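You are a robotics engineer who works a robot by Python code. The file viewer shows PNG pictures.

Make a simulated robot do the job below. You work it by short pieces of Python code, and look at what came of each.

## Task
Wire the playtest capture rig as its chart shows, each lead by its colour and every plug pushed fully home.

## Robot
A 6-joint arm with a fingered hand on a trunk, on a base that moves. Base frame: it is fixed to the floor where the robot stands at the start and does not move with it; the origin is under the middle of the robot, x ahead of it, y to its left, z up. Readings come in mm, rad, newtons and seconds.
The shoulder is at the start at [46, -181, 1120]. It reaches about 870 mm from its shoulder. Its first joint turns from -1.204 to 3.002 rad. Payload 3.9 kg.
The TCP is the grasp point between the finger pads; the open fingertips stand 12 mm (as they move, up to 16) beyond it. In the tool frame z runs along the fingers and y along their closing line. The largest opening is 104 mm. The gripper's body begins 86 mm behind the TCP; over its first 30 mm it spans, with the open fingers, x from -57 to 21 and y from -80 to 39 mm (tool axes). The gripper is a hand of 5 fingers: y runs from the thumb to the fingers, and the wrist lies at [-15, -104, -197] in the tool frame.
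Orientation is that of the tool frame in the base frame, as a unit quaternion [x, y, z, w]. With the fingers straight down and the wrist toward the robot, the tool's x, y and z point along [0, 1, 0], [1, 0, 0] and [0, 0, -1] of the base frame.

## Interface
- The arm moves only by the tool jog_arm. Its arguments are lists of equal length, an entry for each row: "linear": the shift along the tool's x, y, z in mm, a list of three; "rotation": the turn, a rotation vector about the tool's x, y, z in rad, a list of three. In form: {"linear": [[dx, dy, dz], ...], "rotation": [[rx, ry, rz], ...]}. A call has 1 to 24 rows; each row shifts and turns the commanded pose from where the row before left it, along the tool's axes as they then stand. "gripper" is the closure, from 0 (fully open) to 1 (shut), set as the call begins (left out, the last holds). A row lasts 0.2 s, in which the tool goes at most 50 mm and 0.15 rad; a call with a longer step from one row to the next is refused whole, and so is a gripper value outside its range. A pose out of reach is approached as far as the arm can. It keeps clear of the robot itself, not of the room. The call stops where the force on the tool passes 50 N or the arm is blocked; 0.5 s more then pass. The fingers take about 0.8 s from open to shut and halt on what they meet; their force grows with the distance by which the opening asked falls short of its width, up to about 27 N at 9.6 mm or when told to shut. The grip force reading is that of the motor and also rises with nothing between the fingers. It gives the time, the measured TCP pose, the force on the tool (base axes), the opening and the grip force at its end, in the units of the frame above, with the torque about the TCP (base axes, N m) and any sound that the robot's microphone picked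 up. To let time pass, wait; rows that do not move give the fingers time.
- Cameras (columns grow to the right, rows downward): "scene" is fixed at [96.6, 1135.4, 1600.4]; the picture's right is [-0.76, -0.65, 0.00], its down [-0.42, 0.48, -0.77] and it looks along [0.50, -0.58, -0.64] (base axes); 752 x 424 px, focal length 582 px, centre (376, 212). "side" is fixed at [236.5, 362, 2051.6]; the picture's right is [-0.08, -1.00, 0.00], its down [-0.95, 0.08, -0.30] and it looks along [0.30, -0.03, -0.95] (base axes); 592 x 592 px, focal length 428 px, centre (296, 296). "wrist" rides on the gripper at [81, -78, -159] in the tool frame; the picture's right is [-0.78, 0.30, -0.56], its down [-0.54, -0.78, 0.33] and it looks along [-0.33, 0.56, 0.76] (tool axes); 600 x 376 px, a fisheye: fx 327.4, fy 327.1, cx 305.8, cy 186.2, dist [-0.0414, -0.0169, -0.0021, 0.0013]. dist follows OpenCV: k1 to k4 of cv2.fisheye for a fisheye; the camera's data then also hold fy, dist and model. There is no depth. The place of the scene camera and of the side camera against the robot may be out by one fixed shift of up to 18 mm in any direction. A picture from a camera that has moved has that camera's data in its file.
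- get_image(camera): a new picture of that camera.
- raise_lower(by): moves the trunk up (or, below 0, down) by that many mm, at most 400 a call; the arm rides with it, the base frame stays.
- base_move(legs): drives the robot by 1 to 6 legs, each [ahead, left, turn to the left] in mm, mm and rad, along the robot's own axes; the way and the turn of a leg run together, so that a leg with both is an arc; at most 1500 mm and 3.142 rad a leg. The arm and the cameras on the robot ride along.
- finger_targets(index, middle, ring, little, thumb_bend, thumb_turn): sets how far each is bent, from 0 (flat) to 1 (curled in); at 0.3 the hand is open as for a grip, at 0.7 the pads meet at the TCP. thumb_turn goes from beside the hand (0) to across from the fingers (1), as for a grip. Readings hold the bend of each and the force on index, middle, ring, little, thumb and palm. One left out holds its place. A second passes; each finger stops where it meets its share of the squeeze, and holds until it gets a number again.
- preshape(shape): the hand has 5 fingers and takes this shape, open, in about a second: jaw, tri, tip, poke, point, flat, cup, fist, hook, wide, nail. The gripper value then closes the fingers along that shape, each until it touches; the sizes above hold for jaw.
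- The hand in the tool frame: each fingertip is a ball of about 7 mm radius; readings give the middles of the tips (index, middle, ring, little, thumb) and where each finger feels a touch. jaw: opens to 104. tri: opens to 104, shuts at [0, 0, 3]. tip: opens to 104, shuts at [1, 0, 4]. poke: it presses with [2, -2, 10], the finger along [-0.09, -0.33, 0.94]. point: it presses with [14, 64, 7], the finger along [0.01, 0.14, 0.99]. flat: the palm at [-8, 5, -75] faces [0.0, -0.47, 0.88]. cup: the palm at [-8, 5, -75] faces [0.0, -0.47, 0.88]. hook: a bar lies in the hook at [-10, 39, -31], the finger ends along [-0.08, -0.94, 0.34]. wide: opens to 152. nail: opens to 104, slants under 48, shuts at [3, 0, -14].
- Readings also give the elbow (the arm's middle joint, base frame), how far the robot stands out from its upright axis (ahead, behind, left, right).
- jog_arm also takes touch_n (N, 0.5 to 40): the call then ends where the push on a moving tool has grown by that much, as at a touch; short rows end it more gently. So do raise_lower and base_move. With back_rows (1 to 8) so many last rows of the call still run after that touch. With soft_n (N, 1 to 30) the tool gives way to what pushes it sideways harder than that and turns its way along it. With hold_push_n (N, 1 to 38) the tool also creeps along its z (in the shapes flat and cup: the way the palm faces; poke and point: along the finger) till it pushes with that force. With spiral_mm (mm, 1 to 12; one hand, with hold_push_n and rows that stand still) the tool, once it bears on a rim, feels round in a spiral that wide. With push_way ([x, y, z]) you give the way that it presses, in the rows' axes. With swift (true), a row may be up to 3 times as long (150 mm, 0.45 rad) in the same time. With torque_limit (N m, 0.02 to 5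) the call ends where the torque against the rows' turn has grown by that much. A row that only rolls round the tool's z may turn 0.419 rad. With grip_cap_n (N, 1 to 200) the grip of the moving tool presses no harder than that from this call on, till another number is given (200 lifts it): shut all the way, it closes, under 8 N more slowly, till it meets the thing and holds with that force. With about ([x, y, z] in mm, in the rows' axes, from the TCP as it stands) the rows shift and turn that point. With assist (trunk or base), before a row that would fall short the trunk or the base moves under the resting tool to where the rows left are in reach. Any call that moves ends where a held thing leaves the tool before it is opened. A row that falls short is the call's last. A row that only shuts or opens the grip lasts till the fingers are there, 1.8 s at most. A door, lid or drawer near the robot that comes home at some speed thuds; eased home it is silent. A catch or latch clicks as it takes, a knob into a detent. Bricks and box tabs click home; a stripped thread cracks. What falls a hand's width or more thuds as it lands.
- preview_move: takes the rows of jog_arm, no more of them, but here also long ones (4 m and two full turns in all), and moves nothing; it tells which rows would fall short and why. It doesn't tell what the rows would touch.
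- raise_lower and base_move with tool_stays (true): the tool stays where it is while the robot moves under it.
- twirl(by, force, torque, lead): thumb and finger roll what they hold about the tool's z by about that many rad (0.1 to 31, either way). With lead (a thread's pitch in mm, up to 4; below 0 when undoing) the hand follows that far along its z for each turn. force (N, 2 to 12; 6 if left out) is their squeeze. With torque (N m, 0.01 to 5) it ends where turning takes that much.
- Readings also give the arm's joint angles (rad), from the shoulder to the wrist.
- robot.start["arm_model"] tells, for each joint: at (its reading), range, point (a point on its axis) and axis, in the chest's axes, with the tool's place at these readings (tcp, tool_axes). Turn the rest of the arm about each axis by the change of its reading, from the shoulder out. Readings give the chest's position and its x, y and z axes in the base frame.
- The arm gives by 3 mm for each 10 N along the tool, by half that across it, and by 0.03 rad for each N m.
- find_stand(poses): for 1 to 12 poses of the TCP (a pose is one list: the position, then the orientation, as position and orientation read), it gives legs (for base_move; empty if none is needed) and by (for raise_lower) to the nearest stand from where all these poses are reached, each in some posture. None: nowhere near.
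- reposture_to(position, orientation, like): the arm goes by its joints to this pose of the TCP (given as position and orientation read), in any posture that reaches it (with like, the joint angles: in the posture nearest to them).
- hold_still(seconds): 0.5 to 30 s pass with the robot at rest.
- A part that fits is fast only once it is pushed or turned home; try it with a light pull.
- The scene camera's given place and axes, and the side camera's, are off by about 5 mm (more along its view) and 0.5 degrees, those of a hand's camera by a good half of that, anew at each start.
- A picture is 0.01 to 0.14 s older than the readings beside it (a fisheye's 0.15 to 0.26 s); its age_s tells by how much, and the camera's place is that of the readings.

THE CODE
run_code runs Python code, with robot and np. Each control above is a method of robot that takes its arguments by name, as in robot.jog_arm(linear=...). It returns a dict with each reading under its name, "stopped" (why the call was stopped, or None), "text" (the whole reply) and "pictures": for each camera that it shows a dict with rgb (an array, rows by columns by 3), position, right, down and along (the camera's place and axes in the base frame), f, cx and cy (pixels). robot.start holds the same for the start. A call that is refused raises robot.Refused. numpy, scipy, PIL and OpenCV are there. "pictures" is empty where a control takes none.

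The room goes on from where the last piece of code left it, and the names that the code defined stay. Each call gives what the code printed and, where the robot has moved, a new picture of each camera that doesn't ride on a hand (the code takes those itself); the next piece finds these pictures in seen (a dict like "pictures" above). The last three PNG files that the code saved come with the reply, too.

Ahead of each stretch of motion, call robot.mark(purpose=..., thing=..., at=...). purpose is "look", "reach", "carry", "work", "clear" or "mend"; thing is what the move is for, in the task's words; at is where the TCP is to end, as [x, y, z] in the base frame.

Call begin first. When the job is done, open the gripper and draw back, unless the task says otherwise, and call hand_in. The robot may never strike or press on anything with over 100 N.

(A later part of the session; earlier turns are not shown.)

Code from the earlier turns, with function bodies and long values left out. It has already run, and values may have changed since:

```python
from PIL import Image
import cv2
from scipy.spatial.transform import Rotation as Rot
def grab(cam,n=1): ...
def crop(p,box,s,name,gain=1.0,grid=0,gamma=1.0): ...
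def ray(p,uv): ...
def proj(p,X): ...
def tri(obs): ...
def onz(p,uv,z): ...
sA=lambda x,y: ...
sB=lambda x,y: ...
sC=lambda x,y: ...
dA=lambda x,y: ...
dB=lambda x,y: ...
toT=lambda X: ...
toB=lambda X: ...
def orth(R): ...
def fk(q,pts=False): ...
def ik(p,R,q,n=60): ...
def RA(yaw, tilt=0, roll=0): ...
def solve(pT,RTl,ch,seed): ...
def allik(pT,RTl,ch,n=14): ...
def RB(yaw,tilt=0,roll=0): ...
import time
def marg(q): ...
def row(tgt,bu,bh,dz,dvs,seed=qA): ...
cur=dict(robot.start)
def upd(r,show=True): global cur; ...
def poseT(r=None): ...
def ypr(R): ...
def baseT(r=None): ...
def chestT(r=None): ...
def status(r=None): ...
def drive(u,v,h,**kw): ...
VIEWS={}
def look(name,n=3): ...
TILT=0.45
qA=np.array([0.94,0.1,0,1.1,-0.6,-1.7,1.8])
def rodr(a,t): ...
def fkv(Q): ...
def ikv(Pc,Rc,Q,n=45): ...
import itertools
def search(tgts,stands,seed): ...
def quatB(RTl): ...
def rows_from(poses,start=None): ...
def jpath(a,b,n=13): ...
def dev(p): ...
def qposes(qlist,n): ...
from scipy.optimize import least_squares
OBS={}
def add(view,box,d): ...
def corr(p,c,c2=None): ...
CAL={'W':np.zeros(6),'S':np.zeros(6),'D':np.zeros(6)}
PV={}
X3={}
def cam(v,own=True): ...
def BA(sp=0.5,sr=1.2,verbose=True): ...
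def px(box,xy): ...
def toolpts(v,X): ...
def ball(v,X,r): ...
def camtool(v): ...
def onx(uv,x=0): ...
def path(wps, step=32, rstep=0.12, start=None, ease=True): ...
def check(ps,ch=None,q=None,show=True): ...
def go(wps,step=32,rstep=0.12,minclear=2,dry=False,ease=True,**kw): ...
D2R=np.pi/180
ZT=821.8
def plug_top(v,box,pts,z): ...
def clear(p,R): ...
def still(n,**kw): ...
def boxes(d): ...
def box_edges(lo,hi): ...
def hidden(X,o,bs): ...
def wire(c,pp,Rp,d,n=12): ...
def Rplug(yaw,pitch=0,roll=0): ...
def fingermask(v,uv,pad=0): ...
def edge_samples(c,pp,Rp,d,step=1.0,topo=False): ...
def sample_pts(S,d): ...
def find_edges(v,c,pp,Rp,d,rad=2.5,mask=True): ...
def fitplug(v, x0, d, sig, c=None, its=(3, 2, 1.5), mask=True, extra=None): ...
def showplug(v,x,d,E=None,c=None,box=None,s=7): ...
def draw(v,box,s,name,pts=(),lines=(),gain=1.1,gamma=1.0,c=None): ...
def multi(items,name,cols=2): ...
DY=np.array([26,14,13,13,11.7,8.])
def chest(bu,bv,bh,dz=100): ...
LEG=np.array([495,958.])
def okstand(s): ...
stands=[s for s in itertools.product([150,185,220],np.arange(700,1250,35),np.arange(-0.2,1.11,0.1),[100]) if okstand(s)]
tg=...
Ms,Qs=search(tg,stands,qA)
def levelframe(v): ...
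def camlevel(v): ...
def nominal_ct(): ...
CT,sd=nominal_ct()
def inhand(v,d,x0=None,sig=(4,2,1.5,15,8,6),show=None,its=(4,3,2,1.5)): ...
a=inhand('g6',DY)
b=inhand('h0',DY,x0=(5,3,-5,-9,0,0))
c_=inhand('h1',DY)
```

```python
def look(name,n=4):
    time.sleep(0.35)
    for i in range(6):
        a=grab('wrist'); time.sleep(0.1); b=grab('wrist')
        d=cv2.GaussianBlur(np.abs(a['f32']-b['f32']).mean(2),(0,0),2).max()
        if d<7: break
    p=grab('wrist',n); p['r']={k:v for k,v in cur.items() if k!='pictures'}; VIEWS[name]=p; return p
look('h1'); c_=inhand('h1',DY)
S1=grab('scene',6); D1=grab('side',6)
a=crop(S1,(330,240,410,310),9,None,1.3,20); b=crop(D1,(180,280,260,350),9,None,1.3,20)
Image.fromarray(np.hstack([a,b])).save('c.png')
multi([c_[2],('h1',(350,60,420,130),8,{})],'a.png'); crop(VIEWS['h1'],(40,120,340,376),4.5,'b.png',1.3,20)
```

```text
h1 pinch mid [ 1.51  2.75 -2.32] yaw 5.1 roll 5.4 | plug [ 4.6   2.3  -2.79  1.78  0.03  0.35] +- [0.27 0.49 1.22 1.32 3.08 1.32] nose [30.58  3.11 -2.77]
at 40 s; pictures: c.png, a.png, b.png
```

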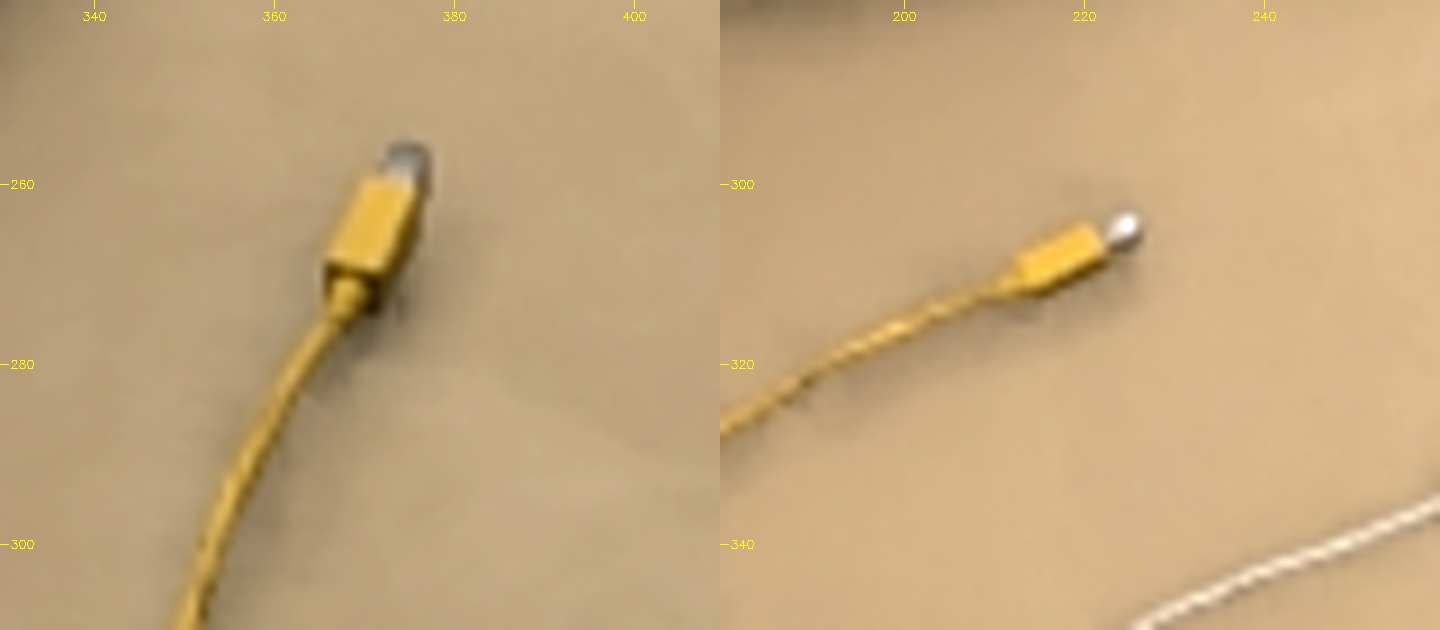

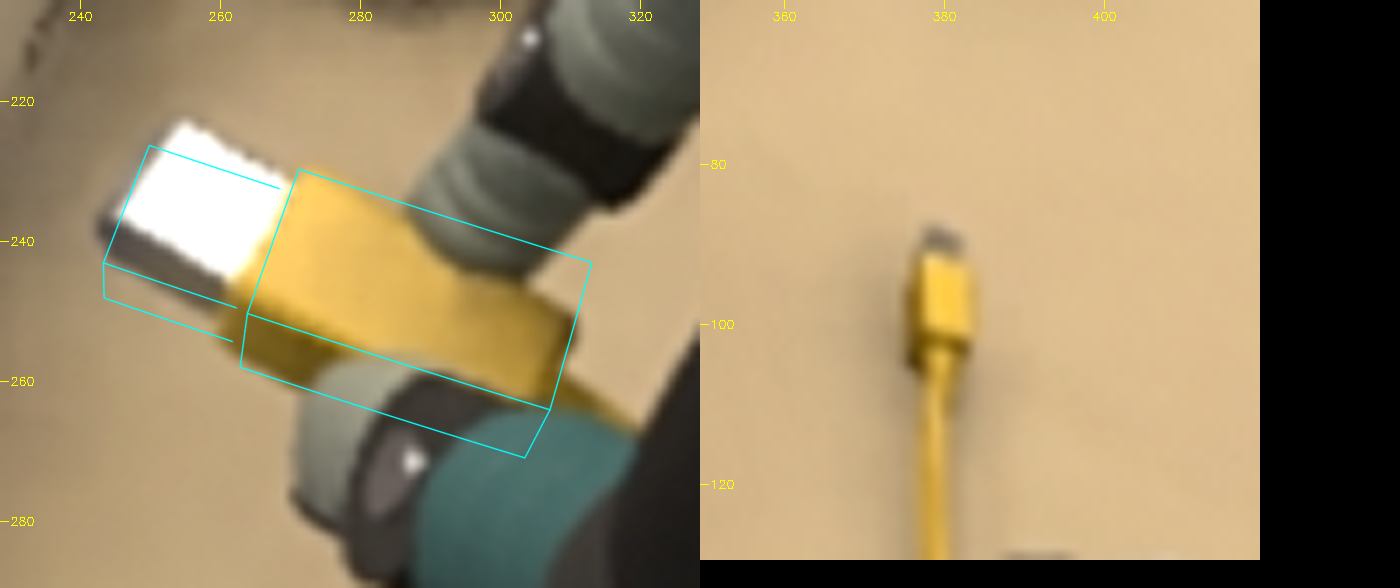

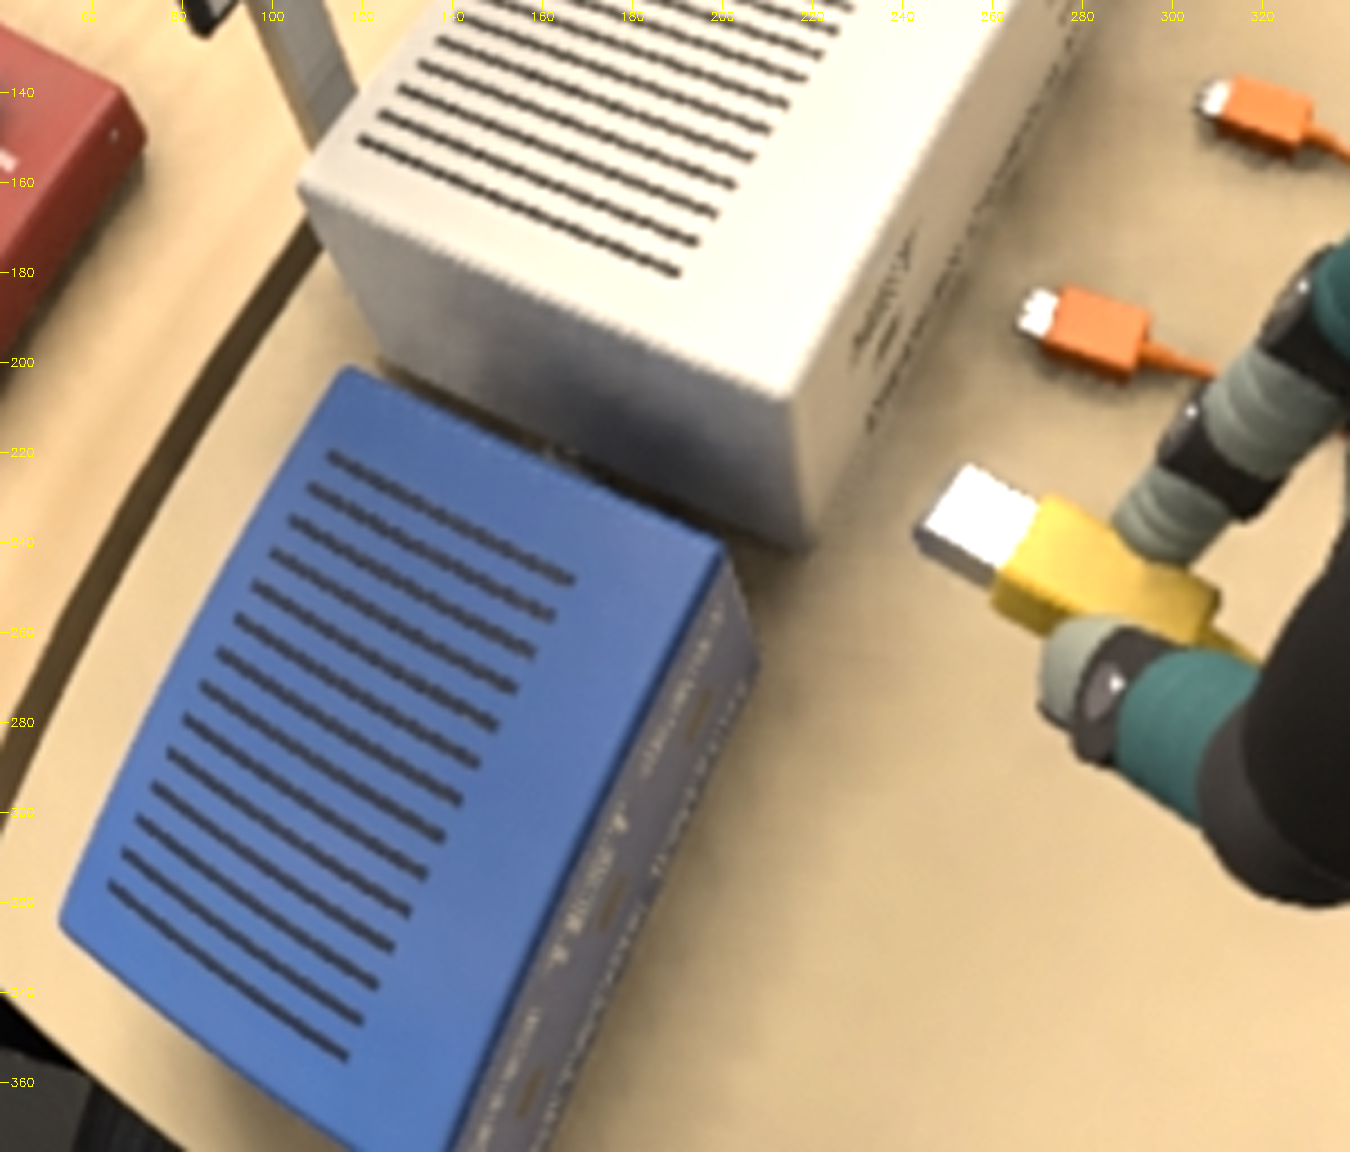

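```python
ims=[]
for i in range(6):
    r=upd(robot.hold_still(seconds=0.5),False); print(r['time_s'],r['fingertips'][0],r['fingertips'][4],r['bend'],r['finger forces'],r['position'],[l for l in r['text'].split('\n') if l.startswith('touch')])
    p=grab('wrist'); ims.append(crop(p,(230,205,330,295),4,None,1.1))
Image.fromarray(np.vstack([np.hstack(ims[:3]),np.hstack(ims[3:])])).save('a.png')
```

```text
40.4 [0.8, 8.9, 4.2] [1.9, -14.2, 2.9] [0.68, 1.0, 1.0, 1.0, 0.63, 1.0] [25.6, 0.1, 0.0, 0.0, 25.6, 0.0] [571.5, 964.7, 1008.8] ['touch: [[1.6, 5.2, 3.5], -, -, -, [1.4, -9.6, 1.8]]']
41.1 [0.8, 8.9, 4.2] [1.9, -14.2, 2.9] [0.68, 1.0, 1.0, 1.0, 0.63, 1.0] [25.6, 0.0, 0.0, 0.1, 25.5, 0.1] [571.5, 964.7, 1008.8] ['touch: [[0.7, 4.6, 3.6], -, -, -, [1.1, -10.2, 1.8]]']
41.6 [0.8, 8.9, 4.2] [1.9, -14.2, 2.9] [0.68, 1.0, 1.0, 1.0, 0.63, 1.0] [25.6, 0.2, 0.0, 0.0, 25.6, 0.1] [571.5, 964.7, 1008.8] ['touch: [[0.3, 5.0, 3.3], -, -, -, [1.0, -9.1, 1.7]]']
42.1 [0.8, 8.9, 4.2] [-4.3, -13.5, 2.4] [0.68, 1.0, 1.0, 1.0, 0.63, 1.0] [26.0, 0.0, 0.1, 0.0, 26.0, 0.0] [571.5, 964.7, 1008.8] ['touch: [[0.2, 4.4, 3.9], -, -, -, [-2.2, -9.6, 2.5]]']
42.7 [1.1, 8.5, 3.6] [-4.6, -14.2, 2.3] [0.68, 1.0, 1.0, 1.0, 0.63, 1.0] [26.3, 0.1, 0.0, 0.0, 26.1, 0.1] [571.5, 964.8, 1008.8] ['touch: [[0.0, 5.1, 3.6], -, -, -, [-4.7, -10.0, 2.1]]']
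43.3 [1.1, 8.5, 3.6] [-1.0, -14.5, 1.9] [0.68, 1.0, 1.0, 1.0, 0.63, 1.0] [26.0, 0.0, 0.0, 0.0, 26.1, 0.0] [571.5, 964.7, 1008.8] ['touch: [[1.1, 5.4, 4.2], -, -, -, [-0.4, -10.4, 2.1]]']
at 43 s; pictures: scene, side, a.png
```

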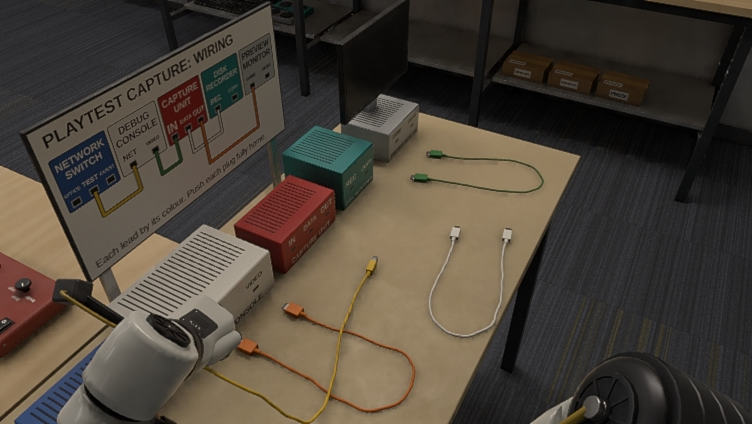

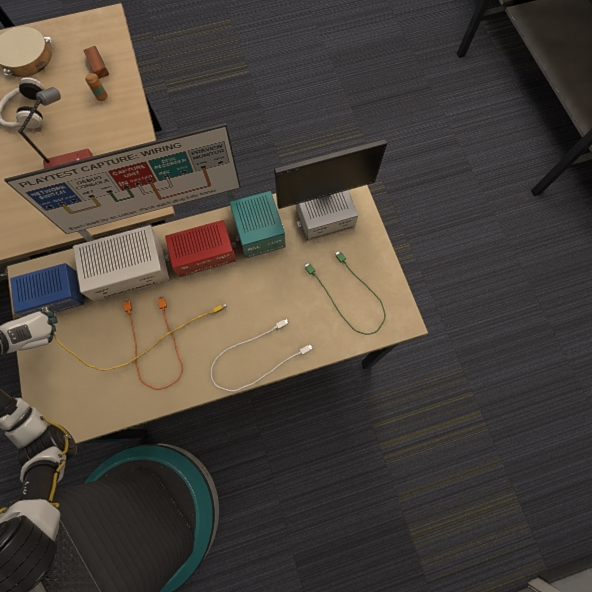

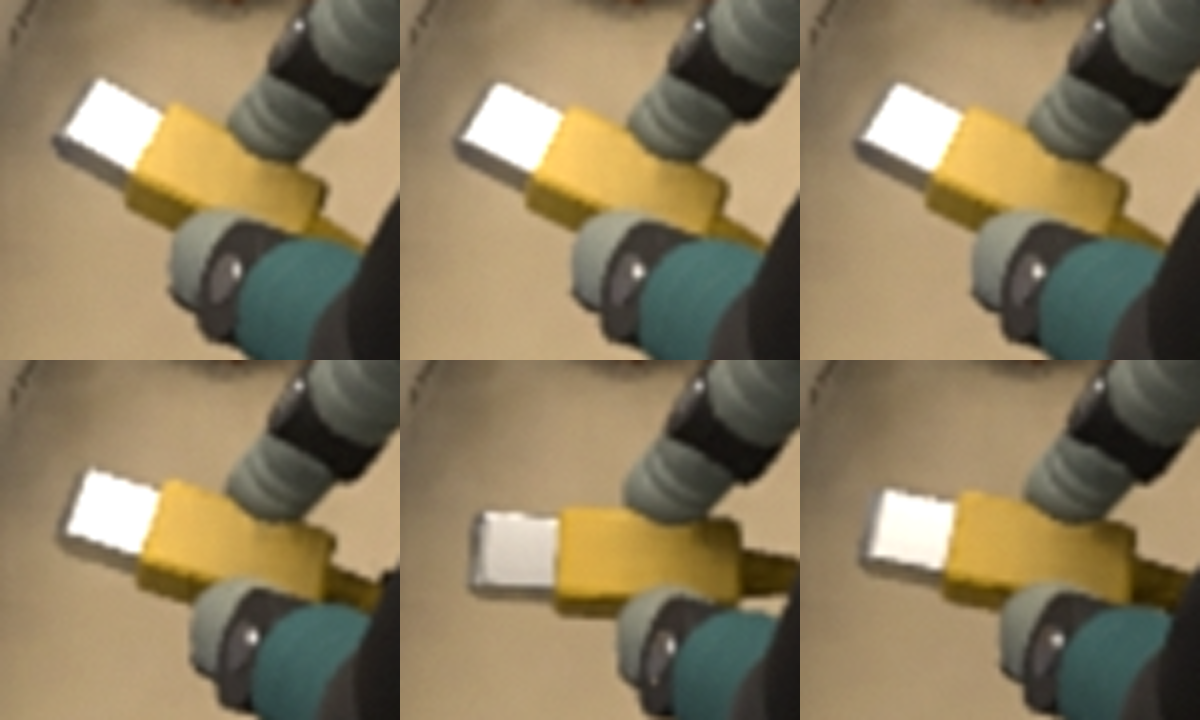

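```python
def watch(n=6,name='a.png',dt=0.5):
    ims=[]
    for i in range(n):
        r=upd(robot.hold_still(seconds=dt),False); print(r['time_s'],r['fingertips'][0],r['fingertips'][4],r['bend'],r['finger forces'],[l for l in r['text'].split('\n') if l.startswith('touch')])
        p=grab('wrist'); ims.append(crop(p,(230,205,330,295),4,None,1.1))
    k=(n+1)//2; ims+=[ims[-1]*0]*(2*k-n)
    Image.fromarray(np.vstack([np.hstack(ims[:k]),np.hstack(ims[k:])])).save(name)
still(3,gripper=1.0,grip_cap_n=13)
watch(6,dt=0.7)
```

```text
t 45.2 stop None | pT [ 765.02  819.76 1008.8 ] yaw/tilt/roll [ 1.19 25.73  0.08] | F [-1.04 -0.08  0.3 ] w 8.6 ff 13.0 | q [ 0.59  0.02  1.78 -0.83 -1.99  1.58] base [184.12 984.42   0.37]
[12.0, 0.0, 0.0, 0.0, 11.9, 0.0] [3.7, 8.5, 3.1] [3.4, -16.4, 3.4] ['touch: [[3.6, 4.2, 4.1], -, -, -, [1.6, -11.2, 2.4]]']
46.0 [3.3, 7.3, 4.2] [5.3, -16.2, 3.2] [0.69, 1.0, 1.0, 1.0, 0.63, 0.99] [12.1, 0.0, 0.0, 0.1, 12.2, 0.0] ['touch: [[3.8, 4.3, 4.3], -, -, -, [3.9, -11.1, 3.9]]']
46.8 [1.3, 8.0, 4.3] [4.7, -16.5, 2.4] [0.68, 1.0, 1.0, 1.0, 0.63, 0.99] [12.4, 0.1, 0.0, 0.1, 12.3, 0.0] ['touch: [[1.9, 4.5, 4.4], -, -, -, [3.2, -10.9, 3.0]]']
47.6 [0.4, 8.9, 3.8] [2.7, -16.0, 3.2] [0.68, 1.0, 1.0, 1.0, 0.63, 1.0] [12.5, 0.1, 0.0, 0.0, 12.4, 0.1] ['touch: [[-0.1, 5.2, 4.1], -, -, -, [2.9, -11.7, 3.6]]']
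48.5 [1.2, 7.7, 3.7] [-0.7, -16.3, 3.3] [0.69, 1.0, 1.0, 1.0, 0.63, 1.0] [12.5, 0.0, 0.0, 0.0, 12.5, 0.0] ['touch: [[1.1, 3.5, 3.3], -, -, -, [-0.4, -11.2, 3.2]]']
49.1 [1.2, 7.7, 3.7] [-0.7, -16.3, 3.3] [0.68, 1.0, 1.0, 1.0, 0.63, 1.0] [12.1, 0.0, 0.1, 0.1, 12.0, 0.0] ['touch: [[1.8, 4.2, 3.8], -, -, -, [-0.2, -11.0, 3.3]]']
49.9 [1.2, 7.7, 3.7] [-0.7, -16.3, 3.3] [0.68, 1.0, 1.0, 1.0, 0.63, 1.0] [12.1, 0.1, 0.0, 0.0, 12.2, 0.0] ['touch: [[1.0, 4.5, 3.6], -, -, -, [0.0, -11.4, 3.5]]']
at 50 s; pictures: scene, side, a.png
```

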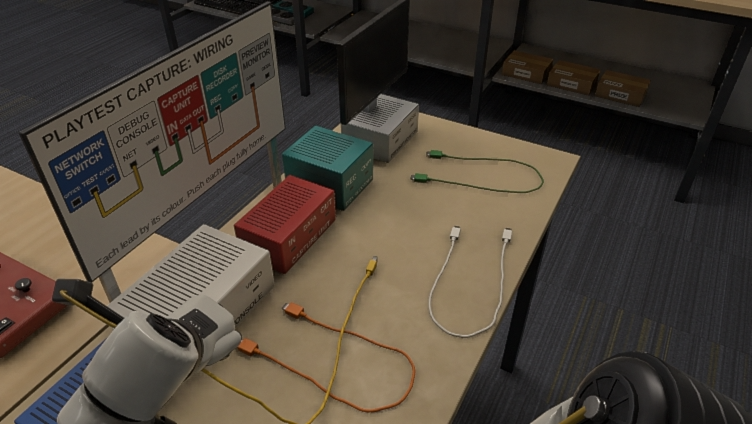

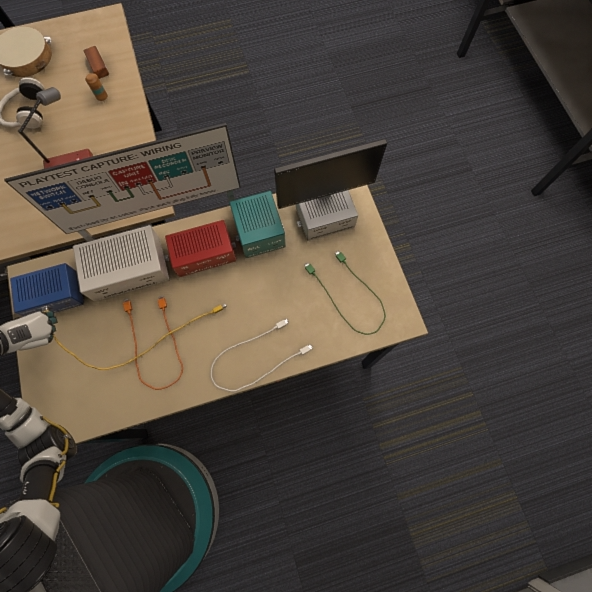

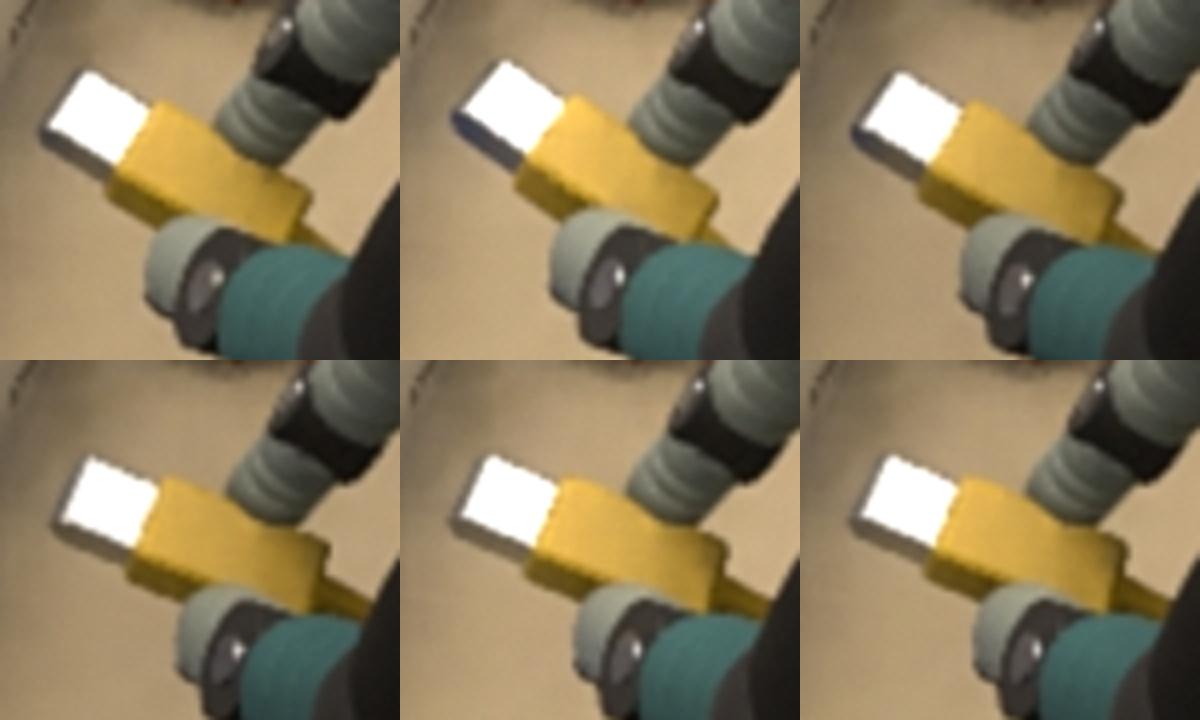

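```python
def rawrel(p):
    r=p['r']; R=Rot.from_quat(r['orientation']).as_matrix(); Rc=orth(np.stack([p['right'],p['down'],p['along']],1))
    return R.T@(np.array(p['position'])-r['position']),R.T@Rc
rel=[rawrel(p) for v,p in VIEWS.items() if v not in('S','D')]
NP=np.mean([a for a,b in rel],0); NR=orth(np.mean([b for a,b in rel],0)); print(NP); NP=(NP+np.array([81,-78,-159]))/2
def fuse(p):
    if p.get('fused'): return
    r=p['r']; R=Rot.from_quat(r['orientation']).as_matrix(); Rc=orth(np.stack([p['right'],p['down'],p['along']],1))
    p['position']=(np.array(p['position'])+np.array(r['position'])+R@NP)/2; Rc=orth(Rc+R@NR)
    p['right'],p['down'],p['along']=Rc.T; p['fused']=True
for v,p in VIEWS.items():
    if v not in('S','D'): fuse(p)
_look=look
def look(name,n=4):
    p=_look(name,n); fuse(p); return p
def setCT():
    global CT
    c=CAL['W']; R=NR@Rot.from_rotvec(c[3:]/1000).as_matrix(); CT=dict(CT); CT.update(position=NP+NR@c[:3],right=R[:,0],down=R[:,1],along=R[:,2])
add('h1',(40,120,4.5),dict(bRB=(327,456),bRF=(575,580),bLB=(108,884),bLF=(348,1058),cLB=(359,139),cLF=(680,273),TEST=(612,903),GUEST=(698,714),OFFICE=(529,1090),NET=(889,343)))
add('D',(0,210,6),dict(bLF=(117,551)))
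for k in [k for k in OBS if k[1] in('g1FL','yFR','yRR')]: del OBS[k]
BA(sp=0.6,sr=1.0); setCT()
robot.mark(purpose='carry',thing='yellow lead plug to NETWORK SWITCH TEST',at=toB([765,876,868]).tolist())
ps=go([((760,860,930),(2*D2R,)),((762,876,869),(2*D2R,))],dry=True); L,Rv=rows_from(ps); print(robot.preview_move(linear=L,rotation=Rv)['text'])
```

```text
[  81.16  -78.27 -158.52]
W [ 0.95 -0.9  -0.03  1.28  6.79  9.49] +- [0.75 0.87 1.02 1.25 1.53 1.55]
S [-6.99  1.8  -6.61 -3.99 -1.31  2.06] D [-4.28 -8.69  1.19 -3.12  0.97  4.61]
f0 rms 0.4 worst rRB 0.89 [ 0.08  0.29  0.17 -0.31  0.52  0.42]
f2 rms 0.39 worst COPY 0.69 [ 0.16 -0.08 -0.01 -0.74  0.5   0.94]
g0 rms 0.36 worst COPY 1.0 [-0.34 -0.34 -0.42  0.66 -0.52  0.11]
g1 rms 0.52 worst yFL 1.3 [-0.71 -0.05  0.99  0.41  0.01 -0.44]
g2 rms 0.4 worst yFL 1.0 [ 0.58  0.22 -0.22 -0.59 -0.19 -0.12]
h1 rms 0.23 worst NET 0.67 [ 0.22 -0.12  0.    0.41  0.05 -0.37]
v0 rms 0.37 worst rLB 0.75 [ 0.05  0.04 -0.51  0.22 -0.11 -0.17]
S rms 0.19 worst mLF 0.51 
D rms 0.31 worst DATA 0.81 
COPY [850.51 202.84 859.24] [0.85 1.02 1.78]
DATA [850.86 421.83 860.82] [0.78 0.6  1.46]
DESK [849.2  -21.3  860.08] [1.27 1.87 2.05]
GAME [848.54  60.33 861.28] [0.89 1.45 1.74]
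GUEST [852.97 832.81 861.84] [0.96 0.92 1.56]
IN [851.93 479.5  860.13] [1.08 0.78 1.68]
NET [851.96 723.05 861.53] [0.84 0.84 1.42]
OFFICE [853.79 932.82 861.64] [1.1  1.07 1.89]
OUT [851.05 363.28 860.  ] [0.78 0.59 1.53]
REC [850.15 268.25 861.07] [0.82 0.79 1.73]
TEST [853.2  882.69 861.32] [1.02 0.98 1.73]
VIDEO [851.58 592.3  861.11] [0.91 0.75 1.48]
table_FR [ 463.51 -150.54  814.63] [1.19 2.54 3.26]
check n 6 err 0.0 margin 0.05 (j6) q4 1.55 elbow z 931 r 223 clear (75.3, (0, 28, 4), 0)
every row is in reach
fingertips at the last pose, as now bent (base frame): [[562.0, 1012.0, 866.0], [524.0, 1014.0, 917.0], [507.0, 1011.0, 916.0], [494.0, 1008.0, 916.0], [555.0, 1035.0, 866.0]]
at 50 s; pictures: scene, side
```

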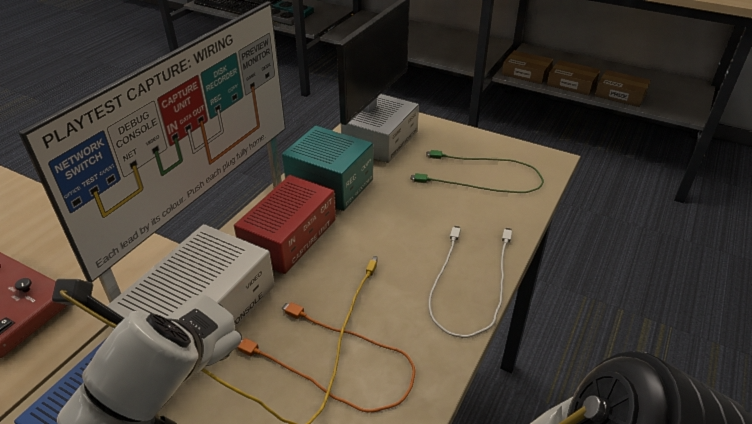

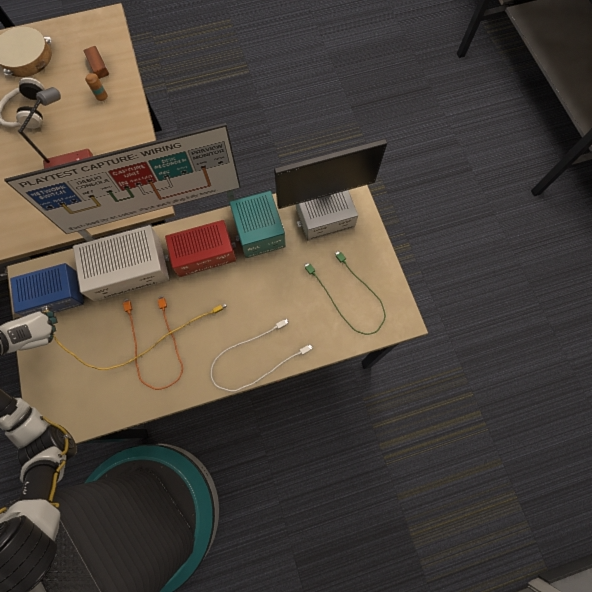

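```python
go([((765,865,925),(2*D2R,)),((770,880,867),(2*D2R,))],step=28)
look('h2'); print(cur['fingertips']); a=inhand('h2',DY)
multi([a[2]],'a.png',1); draw('h2',(60,120,340,330),5,'b.png',[X3[k] for k in('TEST','GUEST','OFFICE','bRF','bLF')],gain=1.3,c=cam('h2',False))
```

```text
check n 7 err 0.0 margin 0.05 (j6) q4 1.51 elbow z 934 r 229 clear (67.3, (0, 28, 4), 0)
t 51.8 stop None | pT [772.16 879.82 866.  ] yaw/tilt/roll [ 1.66 25.73  0.09] | F [-0.04 -0.2  -0.3 ] w 9.7 ff 13.2 | q [ 0.42 -0.14  1.51 -0.89 -1.67  1.9 ] base [184.12 984.42   0.37]
['touch: [[0.7, 4.2, 3.5], -, -, -, [0.2, -10.5, 3.3]]']
[[1.2, 7.7, 3.7], [-9.0, -3.1, -58.8], [-24.9, -3.8, -65.2], [-37.1, -4.5, -70.0], [-0.7, -16.3, 3.3]]
h2 pinch mid [ 1.75  4.3  -3.04] yaw 4.5 roll -1.1 | plug [ 5.16  5.09 -5.08 -5.07 -2.5   0.7 ] +- [0.1  0.32 0.78 0.65 1.06 1.05] nose [31.03  2.79 -6.21]
at 52 s; pictures: scene, side, a.png, b.png
```

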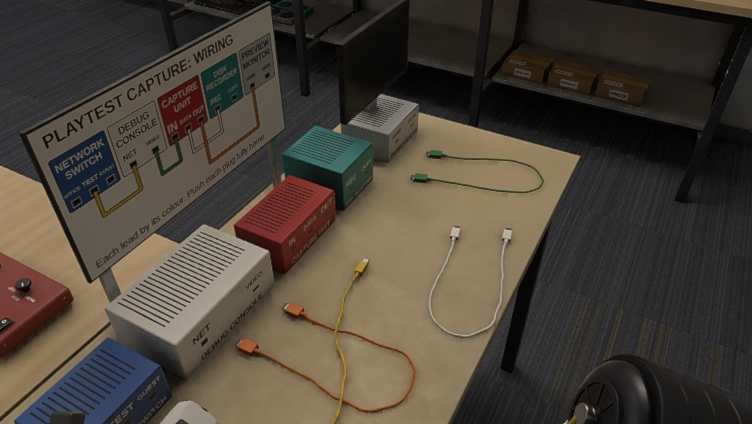

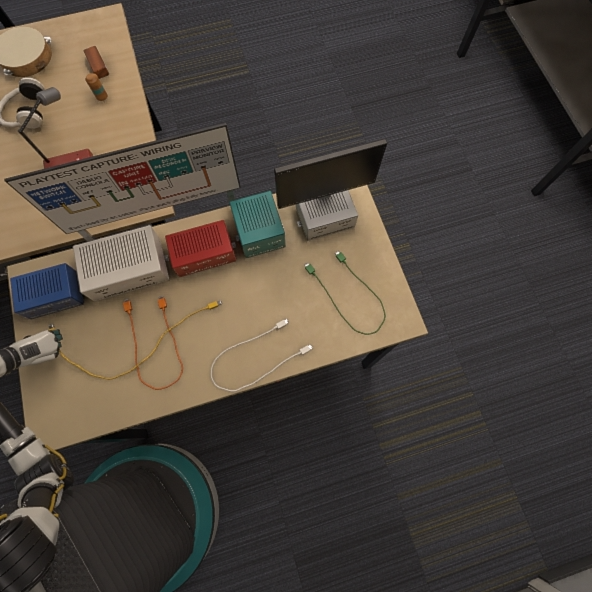

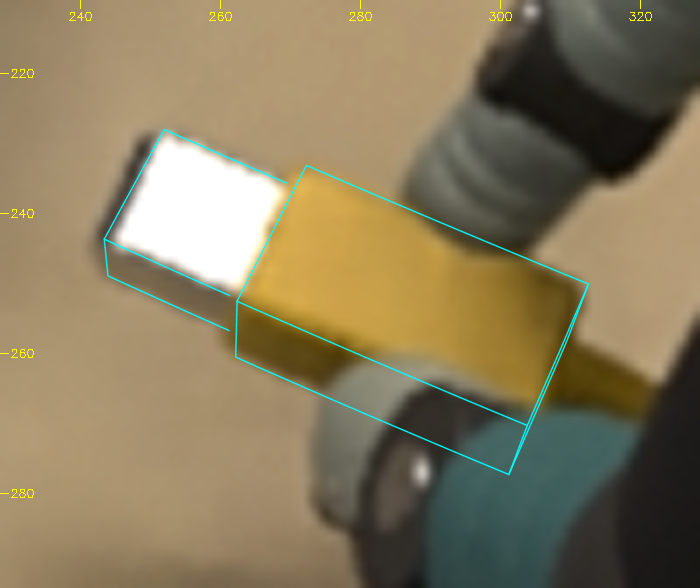

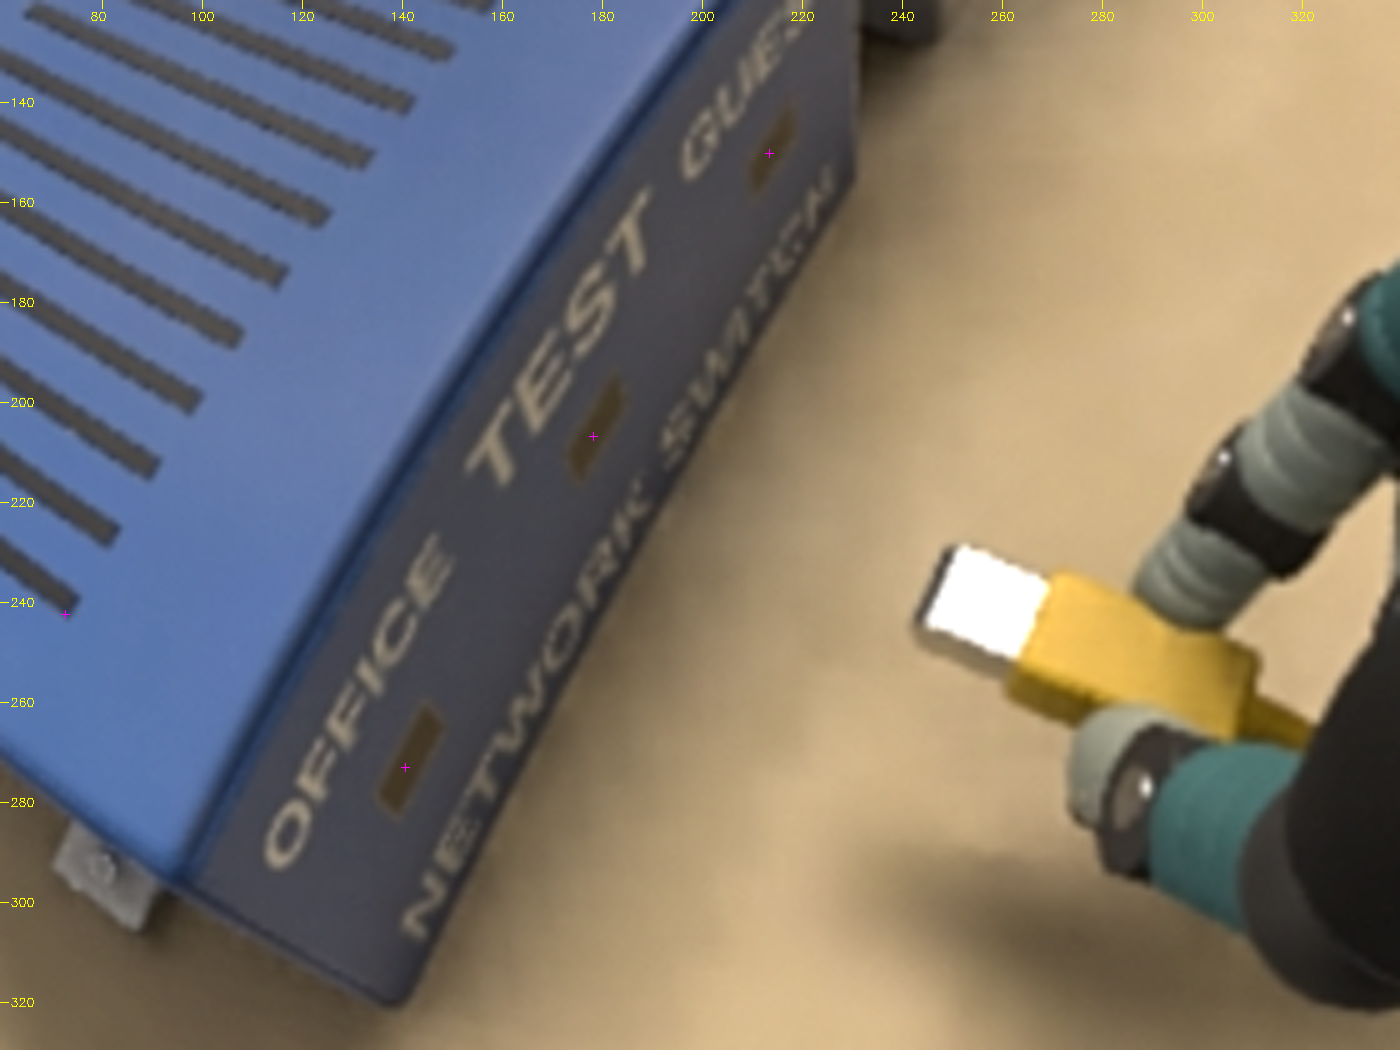

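```python
look('h2',10)
add('h2',(60,120,5),dict(TEST=(596,430),GUEST=(772,151),OFFICE=(410,760),bLF=(75,606)))
BA(sp=0.6,sr=1.0,verbose=False); setCT(); print(CAL['W'],PV['h2'],X3['TEST'])
a=crop(VIEWS['h2'],(235,220,325,280),14,None,1.3,10,0.8); b=crop(VIEWS['g5'],(240,212,330,272),14,None,1.3,10,0.8)
Image.fromarray(np.vstack([a,b])).save('a.png')
```

```text
[ 0.96 -0.82  0.02  1.54  6.95  9.42] [-0.11  0.18 -0.5  -0.11 -0.1  -0.02] [853.19 882.24 861.47]
at 52 s; pictures: a.png
```

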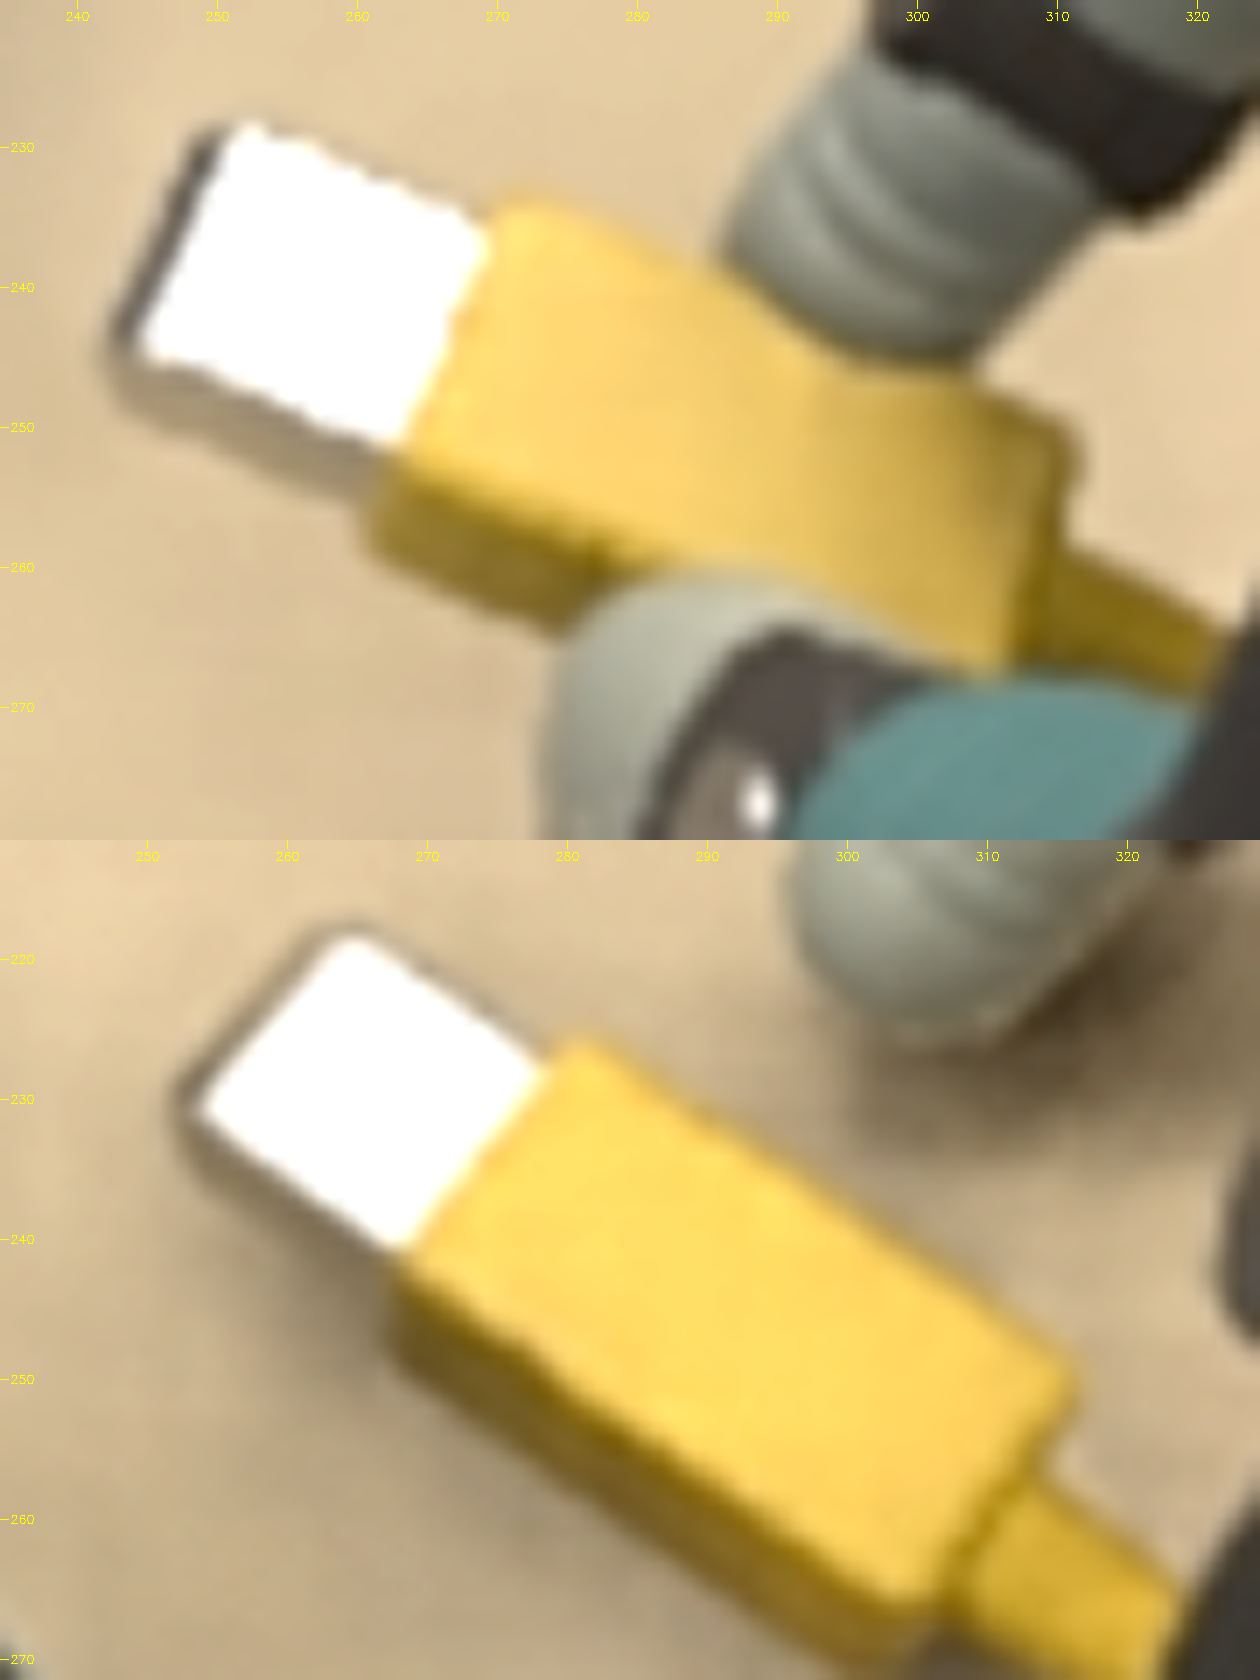

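```python
from scipy.special import ndtr
from scipy.spatial import ConvexHull
def softpoly(poly,uv,sg):
    e=np.roll(poly,-1,0)-poly; ln=np.linalg.norm(e,axis=1); ok=ln>1e-6; e=e[ok]/ln[ok,None]; p=poly[ok]
    area=np.sum(poly[:,0]*np.roll(poly[:,1],-1)-poly[:,1]*np.roll(poly[:,0],-1)); n=np.c_[-e[:,1],e[:,0]]*np.sign(area)
    d=uv@n.T-(p*n).sum(1); return d
def boxlayers(c,pp,Rp,lo,hi,uv,sg):
    C=np.array([[x,y,z] for x in(lo[0],hi[0]) for y in(lo[1],hi[1]) for z in(lo[2],hi[2])]); U=proj(c,pp+C@Rp.T)
    d=softpoly(U[ConvexHull(U).vertices],uv,sg); alpha=ndtr((-np.log(np.exp(-np.clip(d,-30,30)/0.45).sum(1))*0.45)/sg)
    top=U[[1,3,7,5]]; dt=softpoly(top,uv,sg)   # edges: rear, left, front, right
    o=Rp.T@(c['position']-pp); w=np.ones(len(uv))
    side=1-ndtr(dt[:,1]/(sg*1.15)) if o[1]>hi[1] else (1-ndtr(dt[:,3]/(sg*1.15)) if o[1]<lo[1] else 0*w)
    front=(1-ndtr(dt[:,2]/sg))*(1-side); rear=(1-ndtr((dt[:,0]-0.8)/sg))*(1-side)
    return alpha,side,front,rear,dt,o
def render_basis(c,x,d,uv,sg=0.85):
    Rp=Rplug(*x[3:6]*D2R); (l0,h0),(l1,h1)=boxes(d)
    a,s,f,r,dt,o=boxlayers(c,x[:3],Rp,l0,h0,uv,sg); l1=l1.copy(); l1[0]-=3
    an,sn,fn,rn,dn,_=boxlayers(c,x[:3],Rp,l1,h1,uv,sg)
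    ch=(1-ndtr((dn[:,2]-d[6]*1.65)/sg))*(1-sn)
    if o[0]>h0[0]:   # body's front face is seen: the nose covers it
        l1[0]+=3; an2=boxlayers(c,x[:3],Rp,l1,h1,uv,sg)[0]; a=a*(1-an2*f)
    an=an*(1-a); bg=1-a-an; m=uv.mean(0); X=(uv-m)/30; t=dt[:,2]/40; top=a*(1-s-f)
    B=[bg,bg*X[:,0],bg*X[:,1],bg*X[:,0]**2,bg*X[:,1]**2,bg*X[:,0]*X[:,1],top,top*t,top*t*t,top*t**3,a*s,a*s*t,a*f,a*r,an*sn,an*ch,an*(1-sn-ch)]
    # contact shadow beside the seen flank
    sh=np.exp(np.minimum(dt[:,1]+7,0)/6)*ndtr(-dt[:,1]/2)*ndtr((dn[:,2]+2)/4)*bg; B+=[sh,sh*t]
    return np.stack(B,1),a+an
def photofit(v,x0,d,sig,c=None,dsig=None,its=2,mask=True,exmask=None,back=False):
    c=c or cam(v,False); x0=np.array(x0,float); x=x0.copy(); d=np.array(d,float); d0=d.copy(); img=VIEWS[v]['f32']/255
    for it in range(its):
        m=proj(c,x[:3]).astype(int); g=np.stack(np.meshgrid(np.arange(max(m[0]-60,0),min(m[0]+60,600)),np.arange(max(m[1]-60,0),min(m[1]+60,376))),-1).reshape(-1,2).astype(float)
        B,cov=render_basis(c,x,d,g,sg=2.0); keep=cov>0.012
        Rp=Rplug(*x[3:6]*D2R); bt=proj(c,x[:3]+np.outer(np.linspace(d[0]/2+2,d[0]/2+14,6),-Rp[:,0])); sc=327/np.linalg.norm(x[:3]-c['position'])
        keep&=np.linalg.norm(g[:,None]-bt,axis=2).min(1)>5.0*sc
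        if mask: keep&=~fingermask(v,g,1.5)
        if exmask: keep&=~exmask(g)
        uv=g[keep]; I=img[uv[:,1].astype(int),uv[:,0].astype(int)]; Il=I**2.2; sat=I.min(1)>0.97; W_=1/(2.2*np.maximum(I.mean(1),0.25)**1.2)
        def res(z):
            B,_=render_basis(c,z[:6],z[6:] if dsig is not None else d,uv); w=W_*np.where(sat,0.02,1)
            A=B*w[:,None]; co=np.linalg.solve(A.T@A+1e-3*np.eye(B.shape[1]),A.T@(Il*w[:,None])); Mo=np.clip(B@co,1e-3,1)**(1/2.2)
            e=((Mo-I)/0.03).ravel(); e=np.sign(e)*np.sqrt(2*(np.sqrt(1+e*e)-1))*0.25
            res.Mo=Mo
            return np.r_[e,(z[:6]-x0)/sig,(z[6:]-d0)/dsig if dsig is not None else []]
        s=least_squares(res,np.r_[x,d] if dsig is not None else x,diff_step=None,x_scale='jac',max_nfev=25); x=s.x[:6]
        if dsig is not None: d=s.x[6:]
    sd=np.sqrt(np.diag(np.linalg.inv(s.jac.T@s.jac))); res(s.x); out=VIEWS[v]['rgb'].copy(); out[uv[:,1].astype(int),uv[:,0].astype(int)]=res.Mo*255; VIEWS_R[v]=out
    return x,sd,d,2*s.cost/len(uv)
VIEWS_R={}
DY=np.array([26,14,13,13.5,11.7,8.,1.3])
for v,x0 in [('g3',(818.4,269.8,ZT+6.5,-69.5,0,0)),('g4',(801.1,264.1,ZT+6.5,-74,0,0)),('g5',(801.7,264.7,ZT+6.5,-75,0,0))]:
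    xe=fitplug(v,x0,DY,np.array([5,5,.3,10,.3,.3]))[0]; xe[2]=ZT+6.5; xe[4:]=0
    x,sd,d,cst=photofit(v,xe,DY,np.array([5,5,.3,10,.3,.3]),dsig=np.array([1,1,1,1,1,1,.5])); print(v,x,d,cst)
    x,sd,d,cst=photofit(v,xe,DY,np.array([5,5,1,10,10,10])); print('   free',x,sd,cst)
x,sd,d,cst=photofit('h2',(5.2,4.5,-4.5,-3,2,0),DY,np.array([4,2,1.5,10,10,6]),c=camlevel('h2')); print(x,sd,cst)
Image.fromarray(np.vstack([np.hstack([crop(VIEWS[v],(235,210,325,285),7,None,1.2),crop(VIEWS_R[v],(235,210,325,285),7,None,1.2)]) for v in('g5','h2')])).save('a.png')
```

```text
g3 [819.86 268.77 828.31 -69.74  -0.19   0.33] [26.78 13.02 14.01 13.27 10.42  9.34  2.63] 0.11283669673404802
   free [818.87 267.15 823.37 -72.04  -6.27   6.11] [0.18 0.23 0.64 0.26 0.57 0.5 ] 0.14500242971366945
g4 [802.9  263.69 828.28 -74.47  -0.1   -0.02] [26.49 13.1  12.29 12.27 10.34  7.79  1.54] 0.07079396095054817
   free [801.37 261.26 820.28 -76.93  -5.77   3.95] [0.19 0.23 0.63 0.28 0.7  0.56] 0.15084622582549514
g5 [803.18 264.16 828.28 -76.19  -0.08  -0.07] [26.87 12.99 11.77 12.31 10.41  7.41  1.6 ] 0.07891276043185737
   free [800.82 262.15 820.81 -79.03  -6.34   1.71] [0.25 0.22 0.68 0.28 0.64 0.51] 0.15233352423057445
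[  6.72   1.31 -14.56  -3.11   0.22   7.35] [0.11 0.28 0.72 0.33 0.71 0.47] 0.16768358393085303
at 52 s; pictures: a.png
```

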